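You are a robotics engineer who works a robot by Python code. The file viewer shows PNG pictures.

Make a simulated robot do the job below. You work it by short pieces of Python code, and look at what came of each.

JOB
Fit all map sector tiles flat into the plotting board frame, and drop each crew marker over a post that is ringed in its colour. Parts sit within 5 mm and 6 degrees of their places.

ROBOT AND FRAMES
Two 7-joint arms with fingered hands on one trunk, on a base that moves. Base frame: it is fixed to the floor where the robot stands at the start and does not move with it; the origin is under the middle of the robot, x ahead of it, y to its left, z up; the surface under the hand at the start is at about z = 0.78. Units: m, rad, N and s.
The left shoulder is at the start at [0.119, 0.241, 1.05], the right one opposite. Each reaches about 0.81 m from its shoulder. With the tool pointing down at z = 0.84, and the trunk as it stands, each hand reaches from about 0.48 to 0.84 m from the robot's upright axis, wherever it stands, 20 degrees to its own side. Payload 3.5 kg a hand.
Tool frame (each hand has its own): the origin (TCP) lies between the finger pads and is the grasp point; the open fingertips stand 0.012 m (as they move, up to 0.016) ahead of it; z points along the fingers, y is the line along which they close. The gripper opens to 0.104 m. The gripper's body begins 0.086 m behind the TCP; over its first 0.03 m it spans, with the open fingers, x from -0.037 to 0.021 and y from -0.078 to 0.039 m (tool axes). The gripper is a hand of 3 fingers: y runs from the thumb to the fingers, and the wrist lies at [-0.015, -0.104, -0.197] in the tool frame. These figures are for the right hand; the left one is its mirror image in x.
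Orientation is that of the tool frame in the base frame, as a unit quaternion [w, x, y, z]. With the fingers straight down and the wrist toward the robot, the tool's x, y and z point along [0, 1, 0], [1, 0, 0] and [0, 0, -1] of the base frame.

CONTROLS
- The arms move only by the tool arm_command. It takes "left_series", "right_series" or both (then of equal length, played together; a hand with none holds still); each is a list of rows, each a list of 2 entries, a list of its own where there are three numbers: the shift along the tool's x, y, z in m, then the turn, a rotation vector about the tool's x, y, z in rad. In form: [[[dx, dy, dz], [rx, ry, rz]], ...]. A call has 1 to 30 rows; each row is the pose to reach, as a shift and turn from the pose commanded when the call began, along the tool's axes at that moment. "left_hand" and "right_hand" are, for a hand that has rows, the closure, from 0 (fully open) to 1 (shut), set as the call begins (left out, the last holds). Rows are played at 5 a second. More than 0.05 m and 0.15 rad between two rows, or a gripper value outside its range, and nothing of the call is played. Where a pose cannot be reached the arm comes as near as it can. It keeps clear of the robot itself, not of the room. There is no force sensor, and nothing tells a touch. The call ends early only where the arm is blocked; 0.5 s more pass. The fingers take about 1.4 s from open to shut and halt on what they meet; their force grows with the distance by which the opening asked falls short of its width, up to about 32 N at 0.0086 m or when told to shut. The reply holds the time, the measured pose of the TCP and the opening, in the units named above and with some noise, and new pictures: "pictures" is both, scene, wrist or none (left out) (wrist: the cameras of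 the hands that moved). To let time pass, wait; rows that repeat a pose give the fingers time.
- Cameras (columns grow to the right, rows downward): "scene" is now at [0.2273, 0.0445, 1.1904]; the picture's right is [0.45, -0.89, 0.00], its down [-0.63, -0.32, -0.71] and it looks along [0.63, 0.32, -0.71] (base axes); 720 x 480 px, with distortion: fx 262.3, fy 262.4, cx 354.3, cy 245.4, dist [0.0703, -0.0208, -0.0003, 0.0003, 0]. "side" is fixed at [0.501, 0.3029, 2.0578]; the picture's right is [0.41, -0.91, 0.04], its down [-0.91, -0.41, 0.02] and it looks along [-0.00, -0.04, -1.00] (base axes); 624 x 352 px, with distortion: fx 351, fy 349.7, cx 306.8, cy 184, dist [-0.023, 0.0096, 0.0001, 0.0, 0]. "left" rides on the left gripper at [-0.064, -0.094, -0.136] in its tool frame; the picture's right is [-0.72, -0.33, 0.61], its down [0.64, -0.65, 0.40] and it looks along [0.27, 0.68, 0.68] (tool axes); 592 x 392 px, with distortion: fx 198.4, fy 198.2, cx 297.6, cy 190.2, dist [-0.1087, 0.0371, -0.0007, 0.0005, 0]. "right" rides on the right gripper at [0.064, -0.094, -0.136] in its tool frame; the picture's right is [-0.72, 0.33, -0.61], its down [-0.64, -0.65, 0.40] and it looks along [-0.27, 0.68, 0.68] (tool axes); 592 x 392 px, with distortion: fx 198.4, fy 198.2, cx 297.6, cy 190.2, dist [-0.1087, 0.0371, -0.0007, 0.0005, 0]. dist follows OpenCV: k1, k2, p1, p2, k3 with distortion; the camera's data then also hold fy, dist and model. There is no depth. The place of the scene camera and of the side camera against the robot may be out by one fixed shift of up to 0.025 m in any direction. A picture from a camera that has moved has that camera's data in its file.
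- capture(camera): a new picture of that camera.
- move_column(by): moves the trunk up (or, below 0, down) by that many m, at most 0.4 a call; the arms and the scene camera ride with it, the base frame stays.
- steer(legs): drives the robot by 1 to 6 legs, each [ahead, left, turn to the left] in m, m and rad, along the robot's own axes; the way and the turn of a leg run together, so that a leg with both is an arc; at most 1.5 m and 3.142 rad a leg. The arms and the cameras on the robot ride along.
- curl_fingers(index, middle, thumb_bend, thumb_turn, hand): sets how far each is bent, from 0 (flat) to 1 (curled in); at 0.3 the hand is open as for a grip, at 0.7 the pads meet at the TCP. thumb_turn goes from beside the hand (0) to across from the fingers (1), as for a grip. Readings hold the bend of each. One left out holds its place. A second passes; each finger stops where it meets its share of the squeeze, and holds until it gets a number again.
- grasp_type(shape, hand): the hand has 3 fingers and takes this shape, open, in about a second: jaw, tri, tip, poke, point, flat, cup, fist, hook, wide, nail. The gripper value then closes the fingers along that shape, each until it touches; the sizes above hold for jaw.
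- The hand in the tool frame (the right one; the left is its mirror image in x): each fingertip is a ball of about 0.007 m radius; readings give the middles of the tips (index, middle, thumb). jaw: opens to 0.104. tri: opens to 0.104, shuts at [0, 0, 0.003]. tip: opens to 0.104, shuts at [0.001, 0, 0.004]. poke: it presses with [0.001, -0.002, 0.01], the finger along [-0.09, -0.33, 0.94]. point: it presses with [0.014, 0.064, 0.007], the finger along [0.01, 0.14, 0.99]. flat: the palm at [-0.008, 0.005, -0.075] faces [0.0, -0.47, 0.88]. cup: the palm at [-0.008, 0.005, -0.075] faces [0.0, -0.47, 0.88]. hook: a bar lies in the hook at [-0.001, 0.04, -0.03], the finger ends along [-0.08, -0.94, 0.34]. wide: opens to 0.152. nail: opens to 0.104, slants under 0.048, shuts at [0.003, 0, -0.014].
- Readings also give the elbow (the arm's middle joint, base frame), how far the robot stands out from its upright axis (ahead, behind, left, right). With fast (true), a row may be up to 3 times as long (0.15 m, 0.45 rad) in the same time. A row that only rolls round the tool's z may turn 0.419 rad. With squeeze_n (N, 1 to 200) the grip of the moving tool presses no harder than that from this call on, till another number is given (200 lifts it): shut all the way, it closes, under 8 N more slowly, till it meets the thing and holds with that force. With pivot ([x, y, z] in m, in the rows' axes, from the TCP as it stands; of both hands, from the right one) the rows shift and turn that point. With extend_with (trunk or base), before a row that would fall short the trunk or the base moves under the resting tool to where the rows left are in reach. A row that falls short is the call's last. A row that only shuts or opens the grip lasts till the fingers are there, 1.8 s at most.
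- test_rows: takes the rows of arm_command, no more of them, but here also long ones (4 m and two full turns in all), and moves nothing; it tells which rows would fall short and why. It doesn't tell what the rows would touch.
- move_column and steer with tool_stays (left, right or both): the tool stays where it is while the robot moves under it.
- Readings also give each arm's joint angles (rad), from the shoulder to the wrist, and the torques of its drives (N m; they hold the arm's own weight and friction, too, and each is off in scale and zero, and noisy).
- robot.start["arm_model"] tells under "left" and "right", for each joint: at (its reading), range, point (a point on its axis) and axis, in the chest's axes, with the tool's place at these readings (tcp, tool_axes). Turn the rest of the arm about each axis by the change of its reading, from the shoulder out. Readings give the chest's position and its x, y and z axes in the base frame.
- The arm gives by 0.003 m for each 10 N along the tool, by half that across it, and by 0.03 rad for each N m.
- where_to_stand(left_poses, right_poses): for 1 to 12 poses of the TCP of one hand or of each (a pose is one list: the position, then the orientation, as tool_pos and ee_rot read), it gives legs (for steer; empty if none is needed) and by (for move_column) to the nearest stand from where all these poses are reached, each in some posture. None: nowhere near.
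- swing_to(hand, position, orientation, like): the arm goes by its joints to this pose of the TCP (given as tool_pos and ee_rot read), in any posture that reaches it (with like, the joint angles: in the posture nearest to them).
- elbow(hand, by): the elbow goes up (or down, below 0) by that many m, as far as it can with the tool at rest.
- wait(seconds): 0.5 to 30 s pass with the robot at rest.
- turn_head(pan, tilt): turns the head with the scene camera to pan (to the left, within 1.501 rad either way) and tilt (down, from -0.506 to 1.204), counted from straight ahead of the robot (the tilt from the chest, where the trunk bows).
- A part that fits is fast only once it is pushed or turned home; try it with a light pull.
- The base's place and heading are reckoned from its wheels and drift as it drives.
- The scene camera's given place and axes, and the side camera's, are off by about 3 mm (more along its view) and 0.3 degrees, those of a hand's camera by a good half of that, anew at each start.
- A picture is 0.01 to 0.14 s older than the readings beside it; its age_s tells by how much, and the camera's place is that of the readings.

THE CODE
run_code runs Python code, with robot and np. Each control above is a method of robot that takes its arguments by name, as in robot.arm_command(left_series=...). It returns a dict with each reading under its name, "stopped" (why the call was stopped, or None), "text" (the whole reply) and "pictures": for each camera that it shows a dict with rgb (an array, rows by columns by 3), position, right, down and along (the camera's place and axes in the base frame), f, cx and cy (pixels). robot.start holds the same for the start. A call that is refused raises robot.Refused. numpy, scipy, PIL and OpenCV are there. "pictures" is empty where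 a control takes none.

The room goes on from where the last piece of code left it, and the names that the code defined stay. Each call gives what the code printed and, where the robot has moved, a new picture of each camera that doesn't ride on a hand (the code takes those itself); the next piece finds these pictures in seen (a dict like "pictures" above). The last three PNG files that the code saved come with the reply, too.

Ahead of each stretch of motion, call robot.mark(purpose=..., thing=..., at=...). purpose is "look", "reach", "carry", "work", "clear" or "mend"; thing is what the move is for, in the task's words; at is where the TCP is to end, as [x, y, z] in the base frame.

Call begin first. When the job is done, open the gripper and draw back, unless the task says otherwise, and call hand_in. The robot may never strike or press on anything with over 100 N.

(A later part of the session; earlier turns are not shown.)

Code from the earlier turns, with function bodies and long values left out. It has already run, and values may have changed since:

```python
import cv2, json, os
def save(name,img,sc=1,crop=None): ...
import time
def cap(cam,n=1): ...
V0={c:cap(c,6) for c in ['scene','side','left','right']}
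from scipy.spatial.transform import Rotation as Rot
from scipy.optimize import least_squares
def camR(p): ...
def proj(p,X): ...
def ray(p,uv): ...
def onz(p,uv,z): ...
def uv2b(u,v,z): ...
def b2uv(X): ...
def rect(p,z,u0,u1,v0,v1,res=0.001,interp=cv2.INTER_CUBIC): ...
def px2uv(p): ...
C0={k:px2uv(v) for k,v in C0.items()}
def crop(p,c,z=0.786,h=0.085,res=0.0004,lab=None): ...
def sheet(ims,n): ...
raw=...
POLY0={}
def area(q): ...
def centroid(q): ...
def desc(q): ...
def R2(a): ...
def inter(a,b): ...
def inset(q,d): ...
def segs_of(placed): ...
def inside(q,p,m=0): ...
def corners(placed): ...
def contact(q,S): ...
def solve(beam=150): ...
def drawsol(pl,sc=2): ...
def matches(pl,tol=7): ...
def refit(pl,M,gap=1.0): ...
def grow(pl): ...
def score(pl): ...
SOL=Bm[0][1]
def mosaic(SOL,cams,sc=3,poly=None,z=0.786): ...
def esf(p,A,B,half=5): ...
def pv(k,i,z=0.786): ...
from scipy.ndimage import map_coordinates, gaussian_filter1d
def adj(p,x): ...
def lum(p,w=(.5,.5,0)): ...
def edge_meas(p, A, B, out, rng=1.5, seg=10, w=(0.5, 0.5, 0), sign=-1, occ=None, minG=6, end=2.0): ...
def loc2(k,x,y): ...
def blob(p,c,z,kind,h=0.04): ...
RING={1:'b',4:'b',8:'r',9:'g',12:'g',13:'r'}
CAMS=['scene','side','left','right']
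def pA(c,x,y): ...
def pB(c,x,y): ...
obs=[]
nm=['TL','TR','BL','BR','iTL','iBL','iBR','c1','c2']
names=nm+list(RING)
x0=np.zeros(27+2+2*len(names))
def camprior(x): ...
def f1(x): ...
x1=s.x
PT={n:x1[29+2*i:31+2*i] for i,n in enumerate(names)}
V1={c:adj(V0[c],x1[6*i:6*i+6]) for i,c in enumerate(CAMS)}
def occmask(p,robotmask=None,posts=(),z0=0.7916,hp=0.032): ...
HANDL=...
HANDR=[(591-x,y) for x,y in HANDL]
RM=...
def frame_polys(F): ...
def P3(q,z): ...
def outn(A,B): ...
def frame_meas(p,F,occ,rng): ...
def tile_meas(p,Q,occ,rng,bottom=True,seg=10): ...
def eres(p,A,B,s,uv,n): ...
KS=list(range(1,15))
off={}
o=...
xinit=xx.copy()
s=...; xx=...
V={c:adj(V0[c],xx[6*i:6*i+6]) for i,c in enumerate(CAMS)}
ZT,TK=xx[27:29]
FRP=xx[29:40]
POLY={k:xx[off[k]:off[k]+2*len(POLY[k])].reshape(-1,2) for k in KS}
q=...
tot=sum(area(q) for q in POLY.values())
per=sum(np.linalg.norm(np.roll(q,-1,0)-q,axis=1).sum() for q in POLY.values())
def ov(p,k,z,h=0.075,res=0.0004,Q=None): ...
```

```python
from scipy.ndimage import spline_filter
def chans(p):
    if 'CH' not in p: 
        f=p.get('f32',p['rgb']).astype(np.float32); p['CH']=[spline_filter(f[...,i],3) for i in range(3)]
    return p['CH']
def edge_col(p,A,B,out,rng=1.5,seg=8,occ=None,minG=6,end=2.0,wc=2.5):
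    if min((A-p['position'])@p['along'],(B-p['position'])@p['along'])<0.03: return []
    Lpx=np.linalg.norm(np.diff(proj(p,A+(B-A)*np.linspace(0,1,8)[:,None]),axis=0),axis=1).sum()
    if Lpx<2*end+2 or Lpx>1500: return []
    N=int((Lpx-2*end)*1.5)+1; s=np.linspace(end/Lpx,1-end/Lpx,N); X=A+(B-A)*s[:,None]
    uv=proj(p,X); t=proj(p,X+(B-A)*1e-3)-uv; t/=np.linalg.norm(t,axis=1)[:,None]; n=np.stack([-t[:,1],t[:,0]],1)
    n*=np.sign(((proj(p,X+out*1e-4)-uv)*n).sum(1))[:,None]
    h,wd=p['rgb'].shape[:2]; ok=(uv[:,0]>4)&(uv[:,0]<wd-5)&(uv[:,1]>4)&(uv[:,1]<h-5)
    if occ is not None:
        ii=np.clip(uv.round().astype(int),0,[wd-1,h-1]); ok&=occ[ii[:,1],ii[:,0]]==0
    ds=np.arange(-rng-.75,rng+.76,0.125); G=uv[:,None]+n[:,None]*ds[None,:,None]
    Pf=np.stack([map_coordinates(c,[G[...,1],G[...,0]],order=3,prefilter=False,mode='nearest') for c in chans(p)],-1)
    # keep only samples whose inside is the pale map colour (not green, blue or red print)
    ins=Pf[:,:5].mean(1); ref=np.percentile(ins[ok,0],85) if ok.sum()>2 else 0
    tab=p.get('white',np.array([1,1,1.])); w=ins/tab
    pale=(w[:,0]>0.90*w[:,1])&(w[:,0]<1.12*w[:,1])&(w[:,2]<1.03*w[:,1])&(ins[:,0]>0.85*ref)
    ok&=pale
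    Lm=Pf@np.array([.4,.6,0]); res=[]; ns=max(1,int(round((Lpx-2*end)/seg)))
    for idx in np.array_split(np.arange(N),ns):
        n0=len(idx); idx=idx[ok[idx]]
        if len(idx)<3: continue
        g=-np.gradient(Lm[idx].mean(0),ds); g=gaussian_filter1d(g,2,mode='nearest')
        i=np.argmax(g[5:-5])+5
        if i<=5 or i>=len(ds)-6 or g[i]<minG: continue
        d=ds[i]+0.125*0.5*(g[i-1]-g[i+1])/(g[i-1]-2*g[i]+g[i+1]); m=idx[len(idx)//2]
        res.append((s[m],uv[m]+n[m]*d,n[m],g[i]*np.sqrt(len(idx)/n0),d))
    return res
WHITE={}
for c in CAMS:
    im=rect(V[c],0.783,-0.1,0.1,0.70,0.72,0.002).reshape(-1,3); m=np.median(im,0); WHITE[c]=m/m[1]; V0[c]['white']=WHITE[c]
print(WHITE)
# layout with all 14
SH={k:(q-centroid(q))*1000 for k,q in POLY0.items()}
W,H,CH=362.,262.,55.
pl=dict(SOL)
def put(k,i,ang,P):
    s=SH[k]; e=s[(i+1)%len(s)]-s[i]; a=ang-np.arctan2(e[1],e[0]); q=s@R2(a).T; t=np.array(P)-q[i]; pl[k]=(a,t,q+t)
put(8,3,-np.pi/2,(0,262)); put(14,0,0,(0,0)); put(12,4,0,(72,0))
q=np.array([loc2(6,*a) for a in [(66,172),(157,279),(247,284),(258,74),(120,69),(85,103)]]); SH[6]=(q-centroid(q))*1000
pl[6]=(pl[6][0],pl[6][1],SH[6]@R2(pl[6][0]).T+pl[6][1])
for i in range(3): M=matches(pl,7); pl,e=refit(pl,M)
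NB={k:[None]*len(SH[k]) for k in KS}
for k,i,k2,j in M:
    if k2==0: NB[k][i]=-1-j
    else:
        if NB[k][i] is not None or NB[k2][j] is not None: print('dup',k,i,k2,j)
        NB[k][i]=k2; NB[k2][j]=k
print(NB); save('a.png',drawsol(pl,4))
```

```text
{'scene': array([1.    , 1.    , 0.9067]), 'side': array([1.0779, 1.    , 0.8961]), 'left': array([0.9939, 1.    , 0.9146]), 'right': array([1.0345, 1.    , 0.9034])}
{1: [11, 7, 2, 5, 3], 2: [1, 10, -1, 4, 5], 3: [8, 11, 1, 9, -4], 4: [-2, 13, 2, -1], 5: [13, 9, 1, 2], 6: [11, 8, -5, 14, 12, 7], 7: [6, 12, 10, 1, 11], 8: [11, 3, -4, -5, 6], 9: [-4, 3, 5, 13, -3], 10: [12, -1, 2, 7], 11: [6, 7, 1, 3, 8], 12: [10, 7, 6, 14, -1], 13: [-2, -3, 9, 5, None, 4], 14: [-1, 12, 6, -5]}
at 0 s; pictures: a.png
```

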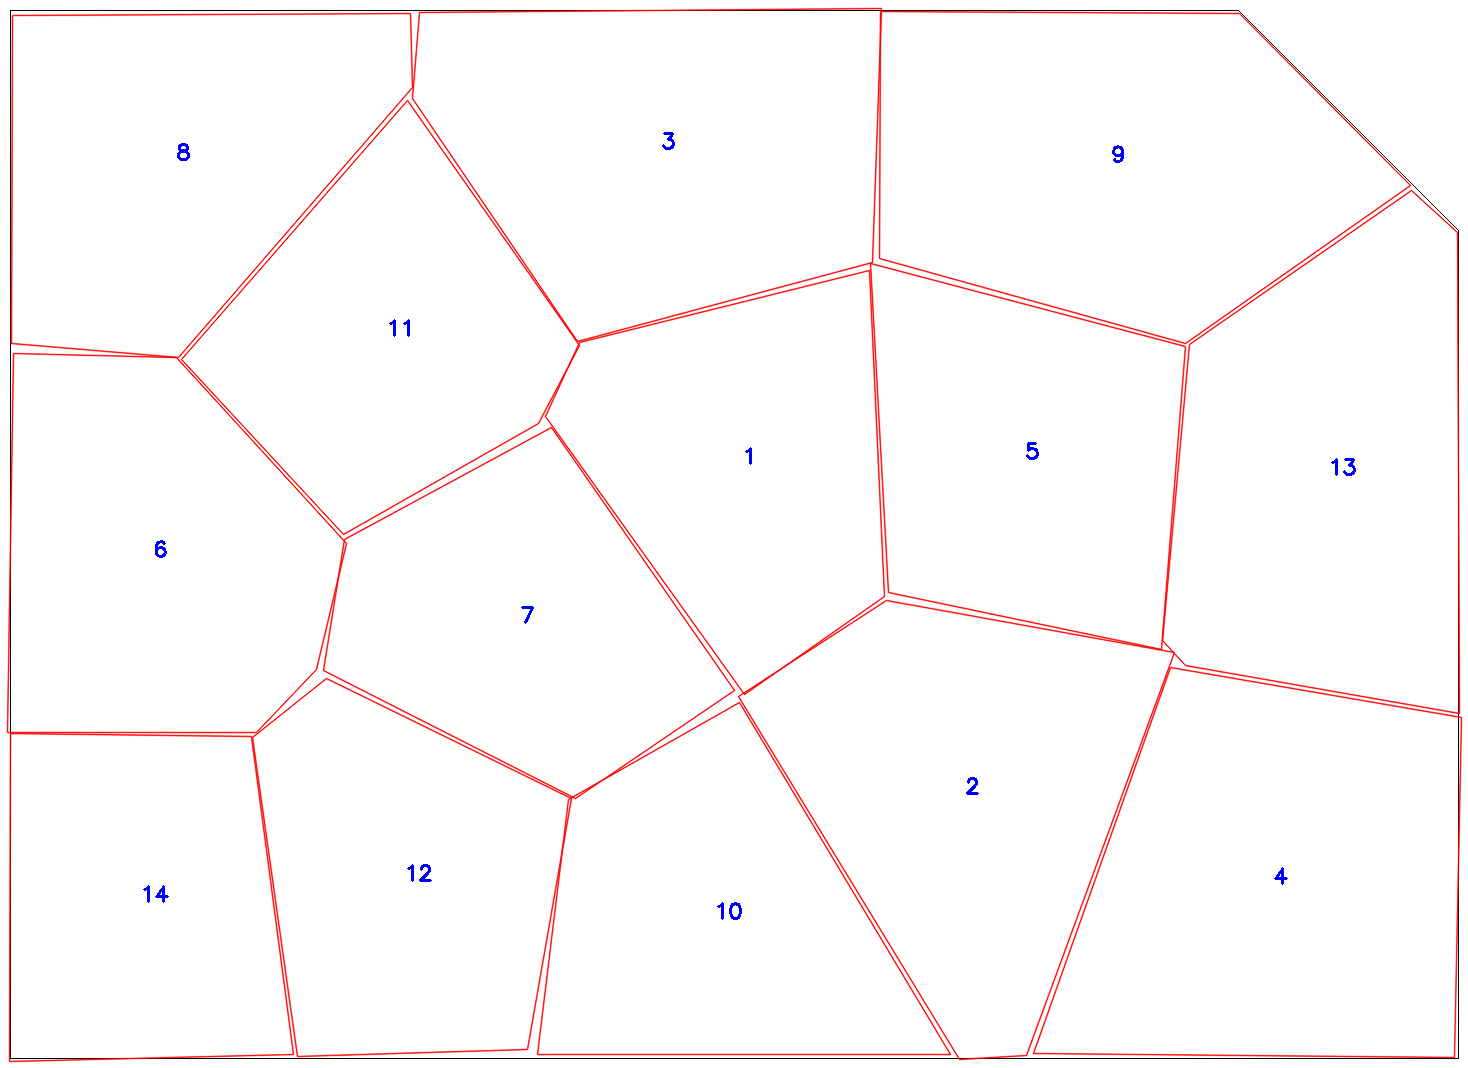

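```python
NB[13][4]=2; NB[2]=[1,10,-1,4,13,5]
PAIRS=sorted({(min(k,j),max(k,j)) for k in KS for j in NB[k] if j>0}); PI={p:i for i,p in enumerate(PAIRS)}; print(len(PAIRS))
def cells(sites,dev,g,gf,whc):
    w,h,c=whc; F=np.array([[0,0],[w,0],[w,h-c],[w-c,h],[0,h]]); out={}
    for k in KS:
        N=[];Cc=[]
        for j in NB[k]:
            if j<0:
                i=-1-j; d=F[(i+1)%5]-F[i]; d=d/np.linalg.norm(d); n=np.array([-d[1],d[0]]); N.append(n); Cc.append(n@F[i]+gf)
            else:
                a,b=min(k,j),max(k,j); n=sites[a-1]-sites[b-1]; n=n/np.linalg.norm(n); m=(sites[a-1]+sites[b-1])/2
                dv=dev[PI[(a,b)]]; n=R2(dv[0]*20)@n; cc=n@m+dv[1]
                sg=1 if k==a else -1; N.append(sg*n); Cc.append(sg*cc+g/2)
        N=np.array(N);Cc=np.array(Cc); Np=np.roll(N,1,0); Cp=np.roll(Cc,1); det=Np[:,0]*N[:,1]-Np[:,1]*N[:,0]
        out[k]=np.stack([(Cp*N[:,1]-Np[:,1]*Cc)/det,(Np[:,0]*Cc-Cp*N[:,0])/det],1)
    return out
def fs(x):
    c=cells(x.reshape(-1,2),np.zeros((len(PAIRS),2)),0.001,0.0005,(0.362,0.262,0.055)); r=[]
    for k in KS:
        if k!=2: r.append((c[k]-pl[k][2]/1000).ravel())
    return np.concatenate(r)
s=least_squares(fs,np.array([pl[k][1]/1000 for k in KS]).ravel()); SITES=s.x.reshape(-1,2); print('voronoi rms mm',np.sqrt(np.mean(s.fun**2))*1000)
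# tile pose on the table: world = R(a)(cell - centroid(cell)) + t
TP=np.array([[*centroid(POLY[k]),-pl[k][0]] for k in KS]); TP[3,:2]=[-0.1351,0.8214]; TP[13,:2]=[0.446,0.4295]
nP=len(PAIRS)
xx2=np.concatenate([xx[:40],SITES.ravel(),[0.002,0.001],TP.ravel(),np.zeros(2*nP)])
def unpack(x):
    c=cells(x[40:68].reshape(-1,2),x[112:].reshape(-1,2),x[68],x[69],x[32:35]); T=x[70:112].reshape(-1,3)
    return c,{k:(c[k]-centroid(c[k]))@R2(T[k-1,2]).T+T[k-1,:2] for k in KS}
def tile_meas(p,Q,occ,rng,bottom=True,seg=8,tk=0.009):
    M=[]; n=len(Q)
    for i in range(n):
        A,B=Q[i],Q[(i+1)%n]; o=outn(A,B)
        for m in edge_col(p,A,B,o,rng,occ=occ,seg=seg): M.append(('t',i)+m)
        if bottom and (p['position']-A)@o>0:
            dz=np.array([0,0,tk]); mid=(A+B)/2; t=proj(p,B)-proj(p,A); t/=np.linalg.norm(t); dd=proj(p,mid-dz)-proj(p,mid)
            if abs(t[0]*dd[1]-t[1]*dd[0])>2.5:
                for m in edge_meas(p,A-dz,B-dz,o,rng,sign=1,occ=occ,seg=seg): M.append(('b',i)+m)
    return M
for it,(rng,sdev) in enumerate([(1.75,0.0001),(1.25,0.0001),(1.0,0.0001),(1.0,0.002)]):
    x=xx2; V={c:adj(V0[c],x[6*i:6*i+6]) for i,c in enumerate(CAMS)}; ZT,TK=x[27:29]; FRP=x[29:40]; CELL,POLY=unpack(x)
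    D={}
    for c in CAMS:
        occ=occmask(V[c],RM[c],[centroid(POLY[k]) for k in KS]); rows=[]
        for m in frame_meas(V[c],FRP,occ,rng): rows.append((0,)+m)
        for k in KS:
            for m in tile_meas(V[c],P3(POLY[k],ZT),occ,rng):
                if (k,m[1]) in ((12,0),(13,3)) and (m[0]=='b' or c!='scene'): continue
                rows.append((k,)+m)
        D[c]=rows
    vix={};j=0
    for key,n in [(('fi',0),5),(('fo',0),4)]+[((t,k),len(POLY[k])) for k in KS for t in 'tb']: vix[key]=(j,n); j+=n
    AR={c:(np.array([vix[(r[1],r[0])][0]+r[2] for r in D[c]]),np.array([vix[(r[1],r[0])][0]+(r[2]+1)%vix[(r[1],r[0])][1] for r in D[c]]),np.array([r[3] for r in D[c]]),np.array([r[4] for r in D[c]]),np.array([r[5] for r in D[c]]),np.array([0.1*np.sqrt(1+(15/r[6])**2) for r in D[c]])) for c in CAMS}
    def f3(x):
        inn,out=frame_polys(x[29:40]); Pn=[P3(inn,x[35]),P3(out,x[35])]; _,Q=unpack(x)
        for k in KS: Pn+=[P3(Q[k],x[27]),P3(Q[k],x[27]-x[28])]
        Pn=np.vstack(Pn); r=[]
        for i,c in enumerate(CAMS):
            a,b,s,uv,n,sg=AR[c]; r.append(eres(adj(V0[c],x[6*i:6*i+6]),Pn[a],Pn[b],s,uv,n)/sg)
        return np.concatenate(r+[camprior(x),x[112:]/sdev,(x[40:68]-SITES.ravel())/0.02])
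    s=least_squares(f3,xx2,loss='soft_l1',x_scale=0.001,max_nfev=15)
    print(it,{c:len(D[c]) for c in CAMS},s.cost,np.median(np.abs(s.fun)),s.x[27:36],'gap',s.x[68:70]*1000,'dev',np.std(s.x[112:])*1000)
    if it<3: xx2=s.x
    else: xx3=s.x
x=xx2; V={c:adj(V0[c],x[6*i:6*i+6]) for i,c in enumerate(CAMS)}; ZT,TK=x[27:29]; FRP=x[29:40]; CELL,POLY=unpack(x)
print((xx3[112:]*1000).reshape(-1,2).round(1).T)
save('a.png',sheet([ov(V['scene'],k,ZT) for k in KS],5)); save('b.png',sheet([ov(V['side'],k,ZT) for k in KS],5))
```

```text
27
voronoi rms mm 0.7951109751005939
0 {'scene': 326, 'side': 130, 'left': 183, 'right': 144} 609.9846861179572 0.6596016931197883 [ 0.7915  0.0091 -0.1624  0.4085  0.0018  0.3599  0.2601  0.0548  0.7977] gap [ 2.4823 -0.4059] dev 0.04553453391715002
1 {'scene': 332, 'side': 127, 'left': 187, 'right': 145} 461.9374343154121 0.5715459848497855 [ 0.7915  0.0091 -0.1623  0.4103  0.0017  0.3599  0.26    0.0547  0.7978] gap [ 2.9083 -1.0673] dev 0.023333088007328334
2 {'scene': 329, 'side': 128, 'left': 190, 'right': 143} 421.1229422812896 0.558229661011531 [ 0.7914  0.0091 -0.1622  0.41    0.0016  0.3599  0.26    0.0548  0.7976] gap [ 2.7411 -0.8858] dev 0.027264390790308717
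3 {'scene': 328, 'side': 129, 'left': 190, 'right': 143} 388.0611269758051 0.5458280646096474 [ 0.7913  0.0091 -0.1623  0.41    0.0016  0.36    0.2601  0.0549  0.7975] gap [ 2.434  -0.5926] dev 0.5482361202334929
[[-0.7 -0.6 -0.1 -0.7 -0.3 -1.2 -0.2 -0.1 -0.   0.2  0.1 -0.1  0.   0.1 -0.8  0.5 -0.1 -0.4  0.2 -1.6 -0.1 -0.6 -0.4  0.1 -0.3  0.4  0. ]
 [-0.2 -0.3  0.6  0.7 -0.5 -0.2  0.4  0.   0.   0.1  0.1 -0.7 -1.5  0.3 -0.2  0.3 -0.2  0.1  0.5 -0.2 -0.9  0.3 -0.5  0.1  0.  -0.3  1.9]]
at 0 s; pictures: a.png, b.png
```

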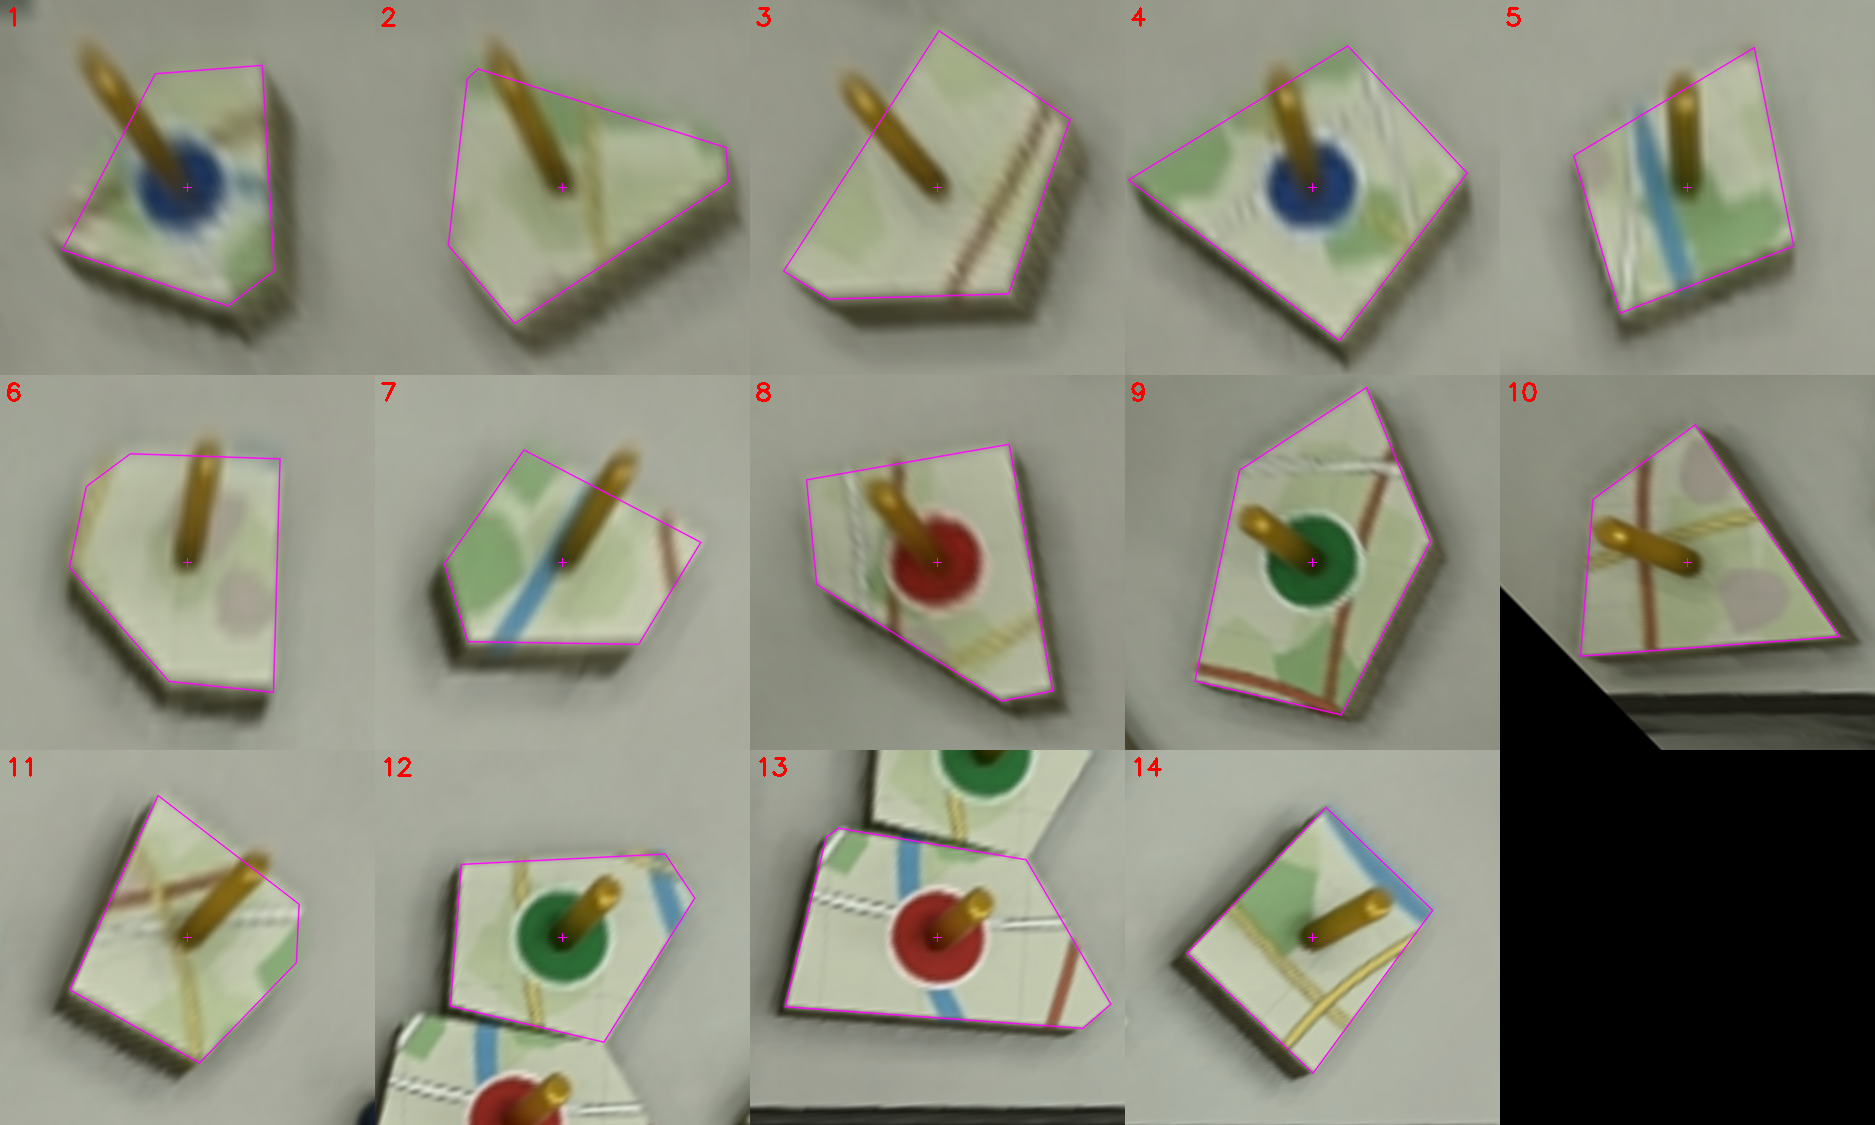

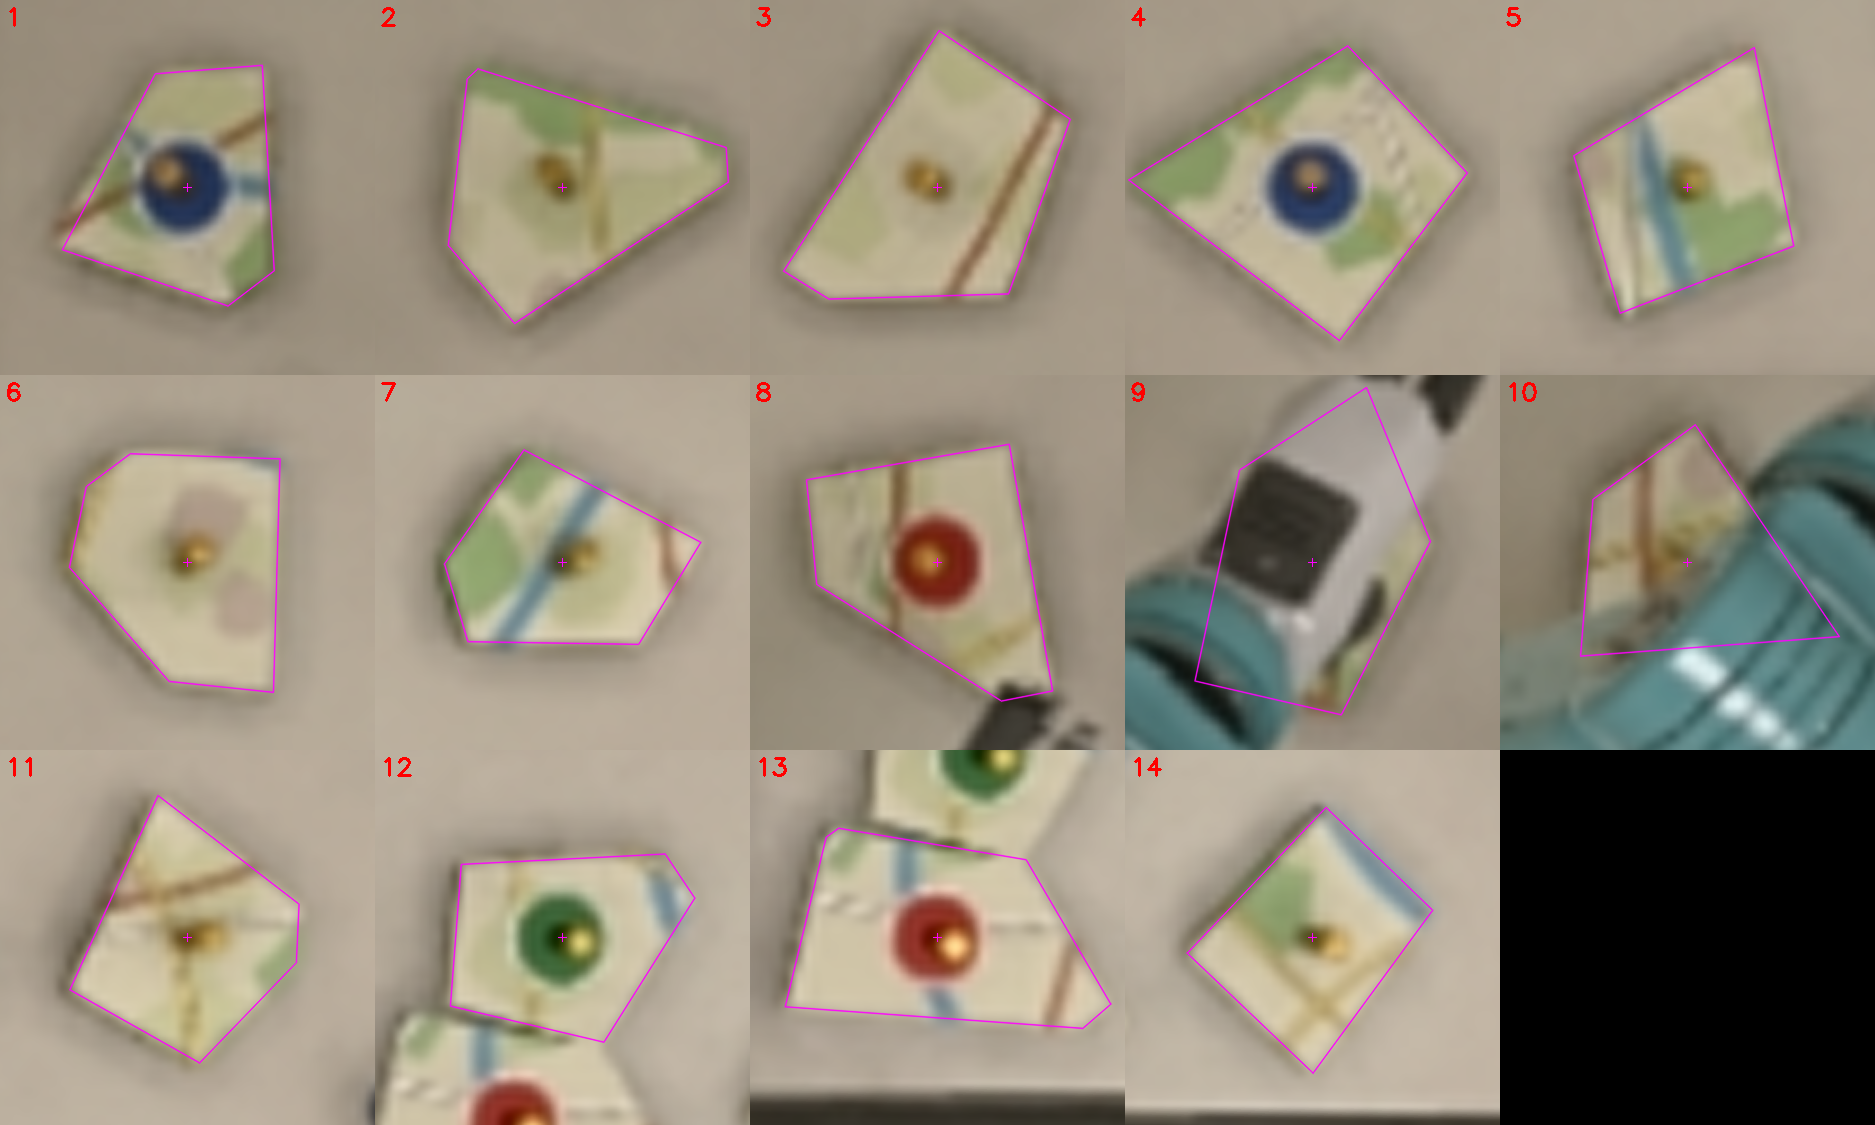

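```python
AM=robot.start['arm_model']
def rod(a,t):
    K=np.array([[0,-a[2],a[1]],[a[2],0,-a[0]],[-a[1],a[0],0]]); return np.eye(3)+np.sin(t)*K+(1-np.cos(t))*K@K
ARM={}
for h in AM:
    m=AM[h]; ax=np.array(m['axis']); ax/=np.linalg.norm(ax,axis=1)[:,None]; T=np.array(m['tool_axes']).T; u,s_,vt=np.linalg.svd(T)
    ARM[h]=dict(at=np.array(m['at']),lo=np.array(m['range'])[:,0],hi=np.array(m['range'])[:,1],pt=np.array(m['point']),ax=ax,tcp=np.array(m['tcp']),R=u@vt)
def fk(h,q,full=False):
    A=ARM[h]; R=np.eye(3); t=np.zeros(3); ps=[];as_=[]
    for i in range(7):
        ps.append(R@A['pt'][i]+t); as_.append(R@A['ax'][i])
        r=rod(A['ax'][i],q[i]-A['at'][i]); t=t+R@(A['pt'][i]-r@A['pt'][i]); R=R@r
    p=R@A['tcp']+t; Rt=R@A['R']
    return (p,Rt,np.array(ps),np.array(as_)) if full else (p,Rt)
def logR(R):
    v=np.array([R[2,1]-R[1,2],R[0,2]-R[2,0],R[1,0]-R[0,1]])/2; s=np.linalg.norm(v); c=(np.trace(R)-1)/2
    if s<1e-6: return v if c>0 else Rot.from_matrix(R).as_rotvec()
    return v*np.arctan2(s,c)/s
def ik(h,p,R,q0,iters=60,mar=0.05):
    A=ARM[h]; q=np.array(q0,float); lo=A['lo']+mar; hi=A['hi']-mar; q=np.clip(q,lo,hi)
    for it in range(iters):
        pp,RR,ps,ax=fk(h,q,True); e=np.concatenate([p-pp,0.25*logR(R@RR.T)]); ne=np.linalg.norm(e)
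        if ne<3e-4: return q,ne
        J=np.vstack([np.cross(ax,pp-ps).T,0.25*ax.T]); w=np.ones(7)
        for _ in range(2):
            Jw=J*w; dq=w*(Jw.T@np.linalg.solve(Jw@Jw.T+(1e-4+0.05*ne*ne)*np.eye(6),e))
            blk=((q<=lo+1e-6)&(dq<0))|((q>=hi-1e-6)&(dq>0))
            if not blk.any(): break
            w[blk]=0
        dq*=min(1,0.5/np.abs(dq).max()); q=np.clip(q+dq,lo,hi)
    return q,ne
def Rdown(psi):  # psi: heading of the tool's y (thumb to fingers) in the base frame
    y=np.array([np.cos(psi),np.sin(psi),0]); z=np.array([0,0,-1.]); return np.stack([np.cross(y,z),y,z],1)
def q2R(q): return Rot.from_quat([q[1],q[2],q[3],q[0]]).as_matrix()
def R2q(R): q=Rot.from_matrix(R).as_quat(); return [q[3],q[0],q[1],q[2]]
S=robot.start; CP=np.array(S['chest position']); CR=np.array(S['chest axes']).T
for h in ARM:
    p,R=fk(h,S[h+'_joint angles']); print(h,CP+CR@p,S[h+'_tool_pos'])
def target(k): 
    c=centroid(CELL[k]); return R2(FRP[2])@c+FRP[:2]
TP=xx2[70:112].reshape(-1,3)
DTH={k:(FRP[2]-TP[k-1,2]+np.pi)%(2*np.pi)-np.pi for k in KS}
for k in KS: print(k,'pick uv',TP[k-1,:2],'place uv',target(k),'turn',round(np.degrees(DTH[k]),1))
def yawrange(h,X,CP,CR,step=10,seed=None):
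    sh=CP+CR@ARM[h]['pt'][1]; a0=np.degrees(np.arctan2(X[1]-sh[1],X[0]-sh[0])); a0=round(a0/step)*step
    qs=np.array([0.236,1.332,0.984,2.246,1.6,-1.901,0.499])*(1 if h=='left' else np.array([1,1,-1,1,-1,-1,-1]))
    p=CR.T@(X-CP); ok={}
    for sg in (1,-1):
        q=qs
        for d in range(0,200,step):
            a=a0+sg*d; qq,e=ik(h,p,CR.T@Rdown(np.radians(a)),q,40)
            if e<1e-3: ok[a]=qq; q=qq
    return ok
def rs(ok,step=10):
    a=sorted(ok); out=[]
    for x in a:
        if out and x-out[-1][1]<=step: out[-1][1]=x
        else: out.append([x,x])
    return out
t=time.time()
for k in KS:
    for h in ('left','right'):
        print(k,h,'pick',rs(yawrange(h,uv2b(*TP[k-1,:2],0.81),CP,CR)),'place',rs(yawrange(h,uv2b(*target(k),0.815),CP,CR)),'turn',round(np.degrees(DTH[k])))
print(time.time()-t)
```

```text
left [0.3772 0.423  1.0245] [0.378, 0.4228, 1.0245]
right [0.3396 0.0653 1.1895] [0.3404, 0.0654, 1.1898]
1 pick uv [-0.4633  0.9334] place uv [0.0201 0.5566] turn -147.7
2 pick uv [-0.3159  0.9375] place uv [0.0775 0.4757] turn -93.5
3 pick uv [-0.4244  0.7865] place uv [0.0009 0.6374] turn -57.0
4 pick uv [-0.1344  0.8222] place uv [0.1531 0.4518] turn 37.4
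5 pick uv [0.0294 0.7818] place uv [0.0902 0.5607] turn 63.6
6 pick uv [0.1733 0.8351] place uv [-0.1277  0.5351] turn -178.3
7 pick uv [0.4101 0.7892] place uv [-0.0352  0.5167] turn -26.8
8 pick uv [-0.29    0.6386] place uv [-0.1216  0.6347] turn 80.1
9 pick uv [-0.3024  0.4707] place uv [0.1126 0.635 ] turn -78.0
10 pick uv [-0.4266  0.4071] place uv [0.0144 0.4434] turn -4.2
11 pick uv [0.4494 0.6408] place uv [-0.0677  0.5894] turn -17.8
12 pick uv [0.3232 0.498 ] place uv [-0.0646  0.4521] turn 94.5
13 pick uv [0.3041 0.4238] place uv [0.1664 0.5558] turn 94.2
14 pick uv [0.4473 0.4317] place uv [-0.1309  0.4483] turn 43.7
1 left pick [] place [[-140, 50]] turn -148
1 right pick [] place [[20, 70]] turn -148
2 left pick [] place [[-130, 0]] turn -94
2 right pick [] place [[-30, 80], [110, 120]] turn -94
3 left pick [[0, 110]] place [[-110, 60]] turn -57
3 right pick [] place [] turn -57
4 left pick [[-20, 70]] place [[-90, -50]] turn 37
4 right pick [] place [[-150, -150], [-90, 70]] turn 37
5 left pick [[-30, 10]] place [[-110, 10]] turn 64
5 right pick [] place [[-10, 60]] turn 64
6 left pick [] place [[-170, -10], [60, 100]] turn -178
6 right pick [] place [] turn -178
7 left pick [] place [[-190, -20], [40, 80]] turn -27
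7 right pick [] place [[40, 100]] turn -27
8 left pick [[-150, 160]] place [[-170, 140]] turn 80
8 right pick [] place [] turn 80
9 left pick [[-140, 0], [180, 240]] place [[-70, 0]] turn -78
9 right pick [] place [[10, 50]] turn -78
code15:31: RuntimeWarning: divide by zero encountered in scalar divide
  dq*=min(1,0.5/np.abs(dq).max()); q=np.clip(q+dq,lo,hi)
10 left pick [[-110, 50], [250, 270]] place [[-200, -60], [180, 180]] turn -4
10 right pick [] place [[0, 80]] turn -4
11 left pick [] place [[-180, 120]] turn -18
11 right pick [[-40, 10]] place [] turn -18
12 left pick [[-110, -110]] place [[-190, -60], [180, 190]] turn 95
12 right pick [[-130, 50]] place [[50, 120]] turn 95
13 left pick [[-150, -100]] place [[-50, -50]] turn 94
13 right pick [[-170, 60]] place [[-50, 60]] turn 94
14 left pick [] place [[-170, -60], [180, 210]] turn 44
14 right pick [[-190, 30]] place [] turn 44
22.843115091323853
at 0 s; pictures: none, as the robot has not moved
```

```python
def rodB(a,t):
    K=np.array([[0,-a[2],a[1]],[a[2],0,-a[0]],[-a[1],a[0],0]]); return np.eye(3)+np.sin(t)[:,None,None]*K+(1-np.cos(t))[:,None,None]*(K@K)
def fkB(h,q):
    A=ARM[h]; N=len(q); R=np.tile(np.eye(3),(N,1,1)); t=np.zeros((N,3)); ps=[];as_=[]
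    for i in range(7):
        ps.append(R@A['pt'][i]+t); as_.append(R@A['ax'][i]); r=rodB(A['ax'][i],q[:,i]-A['at'][i])
        t=t+(R@(A['pt'][i]-r@A['pt'][i])[...,None])[...,0]; R=R@r
    return R@A['tcp']+t,R@A['R'],np.stack(ps,1),np.stack(as_,1)
def ikB(h,p,R,q0,iters=50,mar=0.06):
    A=ARM[h]; lo=A['lo']+mar; hi=A['hi']-mar; q=np.clip(q0.copy(),lo,hi); NE=np.ones(len(q)); act=np.arange(len(q))
    for it in range(iters):
        pp,RR,ps,ax=fkB(h,q[act]); e=np.concatenate([p[act]-pp,0.25*Rot.from_matrix(R[act]@RR.transpose(0,2,1)).as_rotvec()],1); ne=np.linalg.norm(e,axis=1); NE[act]=ne
        keep=ne>5e-4; act=act[keep]
        if not len(act): break
        e=e[keep];ne=ne[keep]; J=np.concatenate([np.cross(ax,pp[:,None]-ps),0.25*ax],2)[keep].transpose(0,2,1); w=np.ones((len(act),7)); qa=q[act]
        for _ in range(2):
            Jw=J*w[:,None]; dq=(Jw.transpose(0,2,1)@np.linalg.solve(Jw@Jw.transpose(0,2,1)+(1e-4+0.05*ne*ne)[:,None,None]*np.eye(6),e[...,None]))[...,0]
            w[((qa<=lo+1e-6)&(dq<0))|((qa>=hi-1e-6)&(dq>0))]=0
        dq*=np.minimum(1,0.5/(np.abs(dq).max(1)+1e-9))[:,None]; q[act]=np.clip(qa+dq,lo,hi)
    return q,NE
# walls: the room's corner seen from two cameras
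def plane(p,a,b): n=np.cross(ray(p,np.array(a,float)),ray(p,np.array(b,float))); return n/np.linalg.norm(n),p['position']
save('a.png',V0['side']['rgb'],3,(100,0,520,352))
print('side ray pts',[b2uv(onz(V['side'],np.array(x,float),0.783)) for x in [(152,43),(155,235),(470,49),(470,234)]])
for c,pts in [('scene',[(96,5),(130,75)]),('side',[(108,3),(140,32)])]:
    for x in pts:
        d=ray(V[c],np.array(x,float)); print(c,b2uv(V[c]['position']),b2uv(d)/np.linalg.norm(d[:2]))
# reach map for the left arm, shoulder-relative
rng_=np.random.default_rng(0); t=time.time()
xs=np.arange(0.30,0.86,0.05); ys=np.arange(-0.2,0.71,0.1); yaws=np.arange(-180,180,15)
G=np.array([(x,y,a) for x in xs for y in ys for a in yaws]); NS=6
p=(np.c_[G[:,:2],np.full(len(G),0.815)]-CP)@CR; R=np.array([CR.T@Rdown(np.radians(a)) for a in G[:,2]])
A=ARM['left']; q0=rng_.uniform(A['lo'],A['hi'],(len(G)*NS,7))*0.7
q,ne=ikB('left',np.repeat(p,NS,0),np.repeat(R,NS,0),q0,60); ok=(ne<1e-3).reshape(len(xs),len(ys),len(yaws),NS).any(-1)
print(time.time()-t); print('y   ',ys)
for i,x in enumerate(xs): print(f'{x:.2f}',' '.join(''.join('#' if o else '.' for o in ok[i,j]) for j in range(1,len(ys)-1)))
```

```text
side ray pts [array([-0.5671,  1.0529]), array([-0.5603,  0.3623]), array([0.5952, 1.0501]), array([0.5992, 0.3573])]
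scene [0.0548 0.2184] [-0.61    0.7924]
scene [0.0548 0.2184] [-0.6133  0.7898]
side [-0.0692  0.568 ] [-0.7215  0.6924]
side [-0.0692  0.568 ] [-0.7178  0.6962]
5.864457368850708
y    [-0.2 -0.1  0.   0.1  0.2  0.3  0.4  0.5  0.6  0.7]
0.30 ############..........## ######.......#.##.##.### #####...........###.##.# #####...............#### #######...............## ##########...........### ##############.....##### ########################
0.35 ##############........#. ########....##..#####..# #######.........##.##### #######............###.# #########...........#### ###########........##### ###############..####### ########################
0.40 ###############........# ######################## ##.#####......##..##.### #########.......#....### ##########........#.###. #############....####### ######################## ########################
0.45 ############............ .############.########## .###############..#.#.## ###########...##....#..# ############...####.#### ######################## ######################## ##....##################
0.50 ..############.#........ ###############.#..##### ###################.#.## ##################.###.# #################.##.### #######################. ######################## ........################
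0.55 ....###########......... .###############.#...... ###.############.#.##.## ##################.##.## ####################.#.# ######################## ......################## .........#############..
0.60 ......#########......... .....#############...... ...##################... ..################.####. ...################.#### .....##################. ........##############.. ..........###########...
0.65 .......#######.......... ......###########....... .....##############..... .....###############.... ......###############... .......##############... .........###########.... ............#######.....
0.70 .........###............ ........#######......... .......##########....... .......###########...... ........###########..... .........##########..... ...........#######...... ..............##........
0.75 ........................ ..........###........... .........######......... .........########....... ..........#######....... ...........######....... .............###........ ........................
0.80 ........................ ........................ ........................ ............##.......... ............##.......... ........................ ........................ ........................
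0.85 ........................ ........................ ........................ ........................ ........................ ........................ ........................ ........................
at 0 s; pictures: a.png
```

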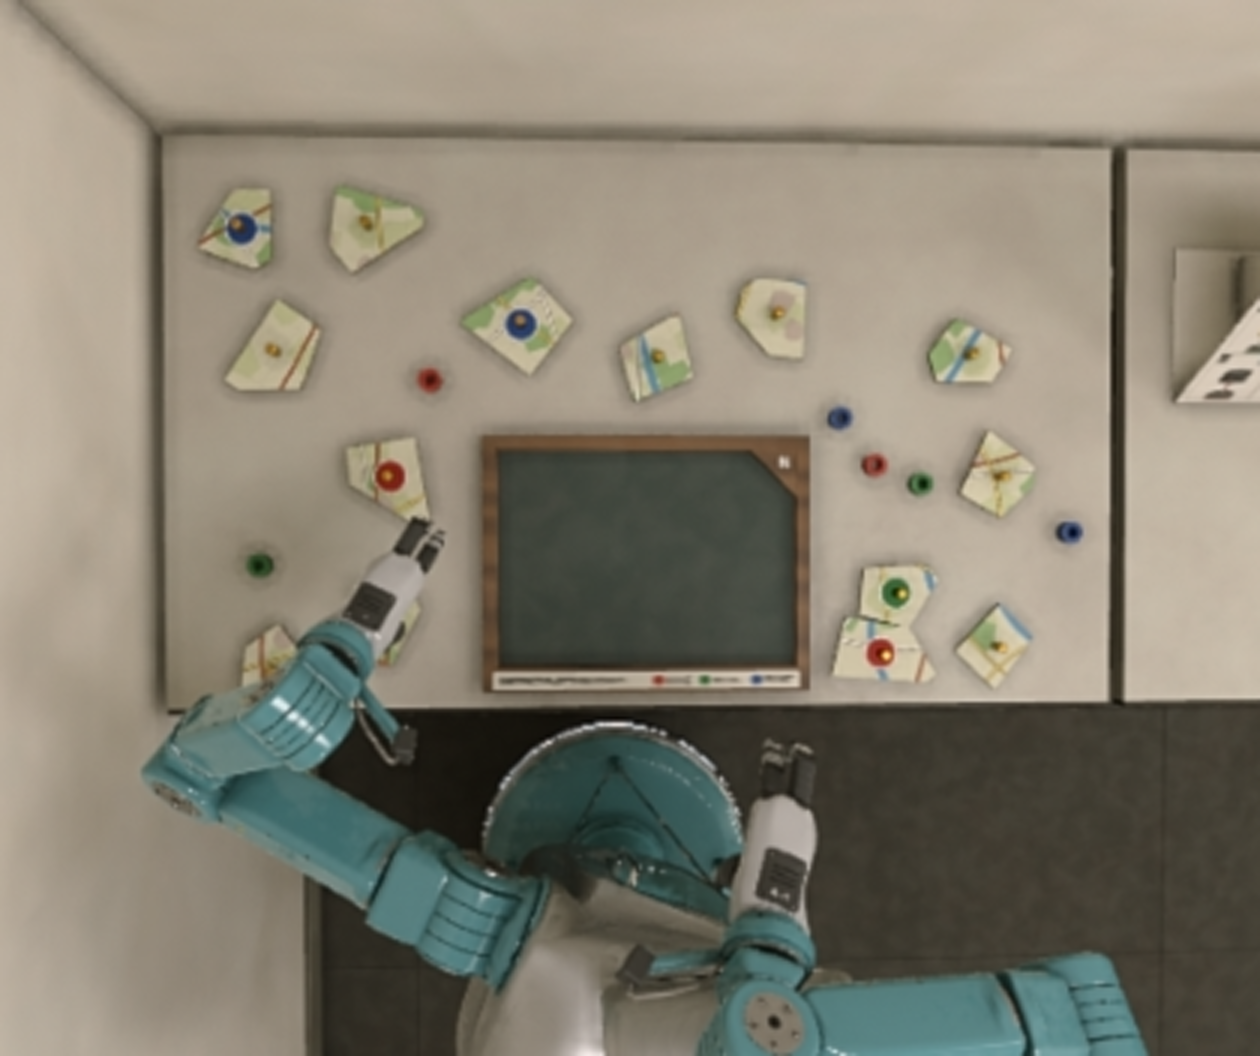

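```python
def ikE(h,p,R,q0,ez,iters=40):
    # 6 pose constraints + elbow height (chest frame up-vector from CR), no limits; returns q, err
    q=q0.copy(); up=CR.T@np.array([0,0,1.]); NE=np.ones(len(q)); act=np.arange(len(q))
    for it in range(iters):
        pp,RR,ps,ax=fkB(h,q[act]); el=ps[:,3]
        e=np.concatenate([p[act]-pp,0.25*Rot.from_matrix(R[act]@RR.transpose(0,2,1)).as_rotvec(),0.05*(ez-CP[2]-el@up)[:,None]],1)
        ne=np.linalg.norm(e[:,:6],axis=1); NE[act]=ne
        Je=0.05*(np.cross(ax,el[:,None]-ps)@up); Je[:,3:]=0
        J=np.concatenate([np.cross(ax,pp[:,None]-ps),0.25*ax,Je[...,None]],2).transpose(0,2,1)
        dq=np.linalg.solve(J.transpose(0,2,1)@J+(2e-5+0.05*ne*ne)[:,None,None]*np.eye(7),J.transpose(0,2,1)@e[...,None])[...,0]
        dq*=np.minimum(1,0.35/(np.abs(dq).max(1)+1e-9))[:,None]; q[act]+=dq; q[:,3]=np.clip(q[:,3],0.25,2.9)
        act=act[np.abs(dq).max(1)>1e-3]
        if not len(act): break
    return q,NE
XS=np.arange(0.25,0.851,0.025); YS=np.arange(-0.3,0.801,0.025); YAW=np.arange(-210,181,10)
GX,GY=np.meshgrid(XS,YS,indexing='ij'); pts=(np.c_[GX.ravel(),GY.ravel(),np.full(GX.size,0.815)]-CP)@CR; N=len(pts)
A=ARM['left']; t=time.time(); TAB={}
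for ez in (0.98,1.08):
    qs=np.tile(np.array([0.9,1.1,0.9,1.5,1.0,-1.0,0.4]),(N,1)); i0=list(YAW).index(0); Q=np.zeros((len(YAW),N,7)); E=np.zeros((len(YAW),N))
    for seq in (range(i0,len(YAW)),range(i0,-1,-1)):
        q=qs
        for i in seq:
            q,ne=ikE('left',pts,np.tile(CR.T@Rdown(np.radians(YAW[i])),(N,1,1)),q,ez,25 if i==i0 else 8); Q[i]=q; E[i]=ne
    mg=np.minimum(Q-A['lo'],A['hi']-Q); mg[...,3]=np.minimum(mg[...,3],Q[...,3]-0.35); mg=mg.min(-1); mg[E>1.5e-3]=-1
    el=CP+fkB('left',Q.reshape(-1,7))[2][:,3]@CR.T
    TAB[ez]=(mg.reshape(len(YAW),*GX.shape),Q.reshape(len(YAW),*GX.shape,7),el.reshape(len(YAW),*GX.shape,3))
print(time.time()-t)
MG=np.maximum(TAB[0.98][0],TAB[1.08][0])
print('y',YS[8:-8:4])
for i in range(4,len(XS),2):
    print(f'{XS[i]:.2f}',[rs({int(a):1 for a,m in zip(YAW,MG[:,i,j]) if m>0.08}) for j in range(8,len(YS)-8,4)])
print(TAB[0.98][1][21,12,20],TAB[0.98][2][21,12,20])
CMD={h:[np.array(S[h+'_tool_pos']),q2R(S[h+'_ee_rot'])] for h in ARM}
def rel(h,poses):
    p0,R0=CMD[h]; return [[[float(x) for x in R0.T@(p-p0)],[float(x) for x in Rot.from_matrix(R0.T@R).as_rotvec()]] for p,R in poses]
r=robot.test_rows(right_series=rel('right',[(uv2b(*TP[12,:2],0.88),Rdown(-0.6)),(uv2b(*TP[12,:2],0.81),Rdown(-0.6)),(uv2b(*target(13),0.82),Rdown(1.0))])); print(r)
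r=robot.test_rows(left_series=rel('left',[(uv2b(*TP[0,:2],0.82),Rdown(0.6))])); print(r)
print(robot.where_to_stand(left_poses=[list(uv2b(*TP[0,:2],0.81))+R2q(Rdown(0.6)),list(uv2b(*target(1),0.815))+R2q(Rdown(0.6+DTH[1]))]))
```

```text
7.669169187545776
y [-0.1  0.   0.1  0.2  0.3  0.4  0.5  0.6]
0.35 [[[-190, 10]], [[-210, -80], [0, 20]], [[-210, -100]], [[-210, -90]], [[-200, -70]], [[-200, -150], [-130, -30]], [[-100, 30]], [[-80, 100]]]
0.40 [[[-180, 20]], [[-210, 30]], [[-210, -70], [30, 30]], [[-210, -70]], [[-170, -50]], [[-200, -10], [80, 90]], [[-170, -120], [-100, 70]], [[-130, -100], [-70, 90], [150, 160]]]
0.45 [[[-170, 30]], [[-210, 50]], [[-210, 50]], [[-210, -40], [40, 60]], [[-210, -20], [60, 80]], [[-190, 100]], [[-170, 70], [90, 130]], [[-80, 180]]]
0.50 [[[-150, 30]], [[-210, 70]], [[-210, 70]], [[-210, 70]], [[-200, 90]], [[-140, 100]], [[-140, 150]], [[-60, 150]]]
0.55 [[[-120, 30]], [[-140, 90]], [[-210, 90]], [[-210, 90]], [[-190, 110]], [[-160, 130]], [[-80, 160]], [[-40, 130]]]
0.60 [[[-100, 20]], [[-120, 70]], [[-130, 120]], [[-130, 130]], [[-110, 150]], [[-90, 150]], [[-60, 130]], [[-20, 110]]]
0.65 [[[-80, 10]], [[-90, 50]], [[-100, 90]], [[-100, 110]], [[-90, 120]], [[-70, 120]], [[-40, 110]], [[0, 90]]]
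0.70 [[[-40, -30]], [[-70, 30]], [[-70, 60]], [[-70, 80]], [[-60, 90]], [[-40, 90]], [[-10, 80]], []]
0.75 [[], [[-30, 0]], [[-50, 40]], [[-50, 50]], [[-40, 60]], [[-20, 60]], [[30, 30]], []]
0.80 [[], [], [], [[0, 10]], [], [], [], []]
0.85 [[], [], [], [], [], [], [], []]
[ 1.4626  0.9026 -1.2467  2.1374  0.7799 -1.4535  1.1763] [0.3147 0.4604 0.9799]
{'stopped': None, 'text': 'every row is in reach\nright fingertips at the last pose, as now bent (base frame): [[0.601, 0.129, 0.817], [0.616, 0.121, 0.816], [0.543, 0.027, 0.818]]', 'every row is in reach': '', 'right fingertips at the last pose, as now bent (base frame)': [[0.601, 0.129, 0.817], [0.616, 0.121, 0.816], [0.543, 0.027, 0.818]], 'pictures': {}}
{'stopped': None, 'text': 'left hand would fall short: row 1 (row 1: the arm is stretched; short by 0.117 m and 0.14 rad; no clear posture reaches the last pose from here; it does with the base 0.141 m ahead and 0.141 to the left; with extend_with the robot looks for a place from which the rows are in reach)\nleft fingertips at the last pose, as now bent (base frame): [[0.71, 0.836, 0.818], [0.701, 0.851, 0.817], [0.61, 0.775, 0.819]]', 'left hand would fall short': 'row 1 (row 1: the arm is stretched; short by 0.117 m and 0.14 rad; no clear posture reaches the last pose from here; it does with the base 0.141 m ahead and 0.141 to the left; with extend_with the robot looks for a place from which the rows are in reach)', 'left fingertips at the last pose, as now bent (base frame)': [[0.71, 0.836, 0.818], [0.701, 0.851, 0.817], [0.61, 0.775, 0.819]], 'pictures': {}}
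{'stopped': None, 'text': 'legs: [[0.075, 0.225, 0.0]]\nby: 0.0', 'legs': [[0.075, 0.225, 0.0]], 'by': 0.0, 'pictures': {}}
at 0 s; pictures: scene, side
```

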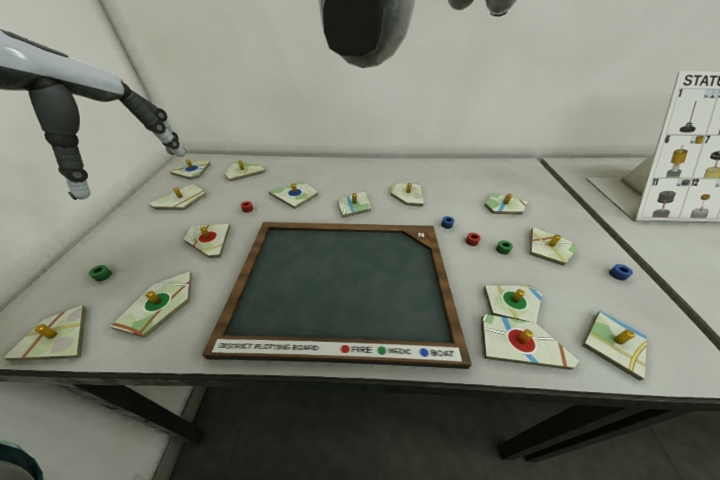

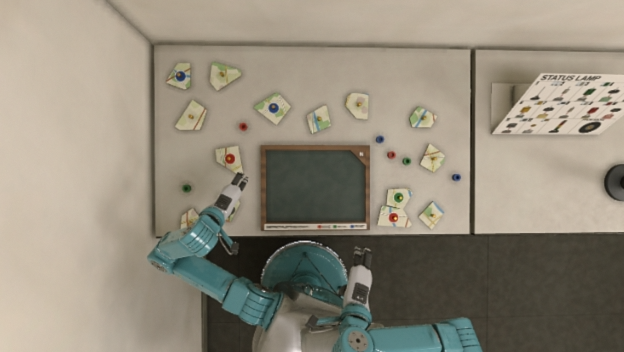

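```python
# markers: top-face centres by triangulation of the dark holes / blobs
ZTAB=ZT-TK; print('table',ZTAB,'tile top',ZT,'frame top',FRP[6])
MK0={'r1':(-0.245,0.757),'g1':(-0.447,0.535),'b1':(0.252,0.708),'r2':(0.294,0.652),'g2':(0.351,0.63),'b2':(0.537,0.57)}
ims=[]
for c in ['scene','side','left','right']:
    for n,m in MK0.items(): ims.append(crop(V[c],m,ZTAB+0.02,0.03,0.0002,lab=n+c))
save('a.png',sheet(ims,6))
ims=[]
for z in (0.026,0.030,0.034):
    for c,k in [('scene',14),('scene',13),('scene',9),('left',9),('scene',10),('scene',5)]:
        im=crop(V[c],TP[k-1,:2],ZT+z,0.03,0.0002,lab=f'{k} {z}'); cv2.circle(im,(150,150),27,(255,0,255),1); ims.append(im)
save('b.png',sheet(ims,6))
```

```text
table 0.7822957228931852 tile top 0.7913568546291482 frame top 0.7976202750066134
at 0 s; pictures: a.png, b.png
```

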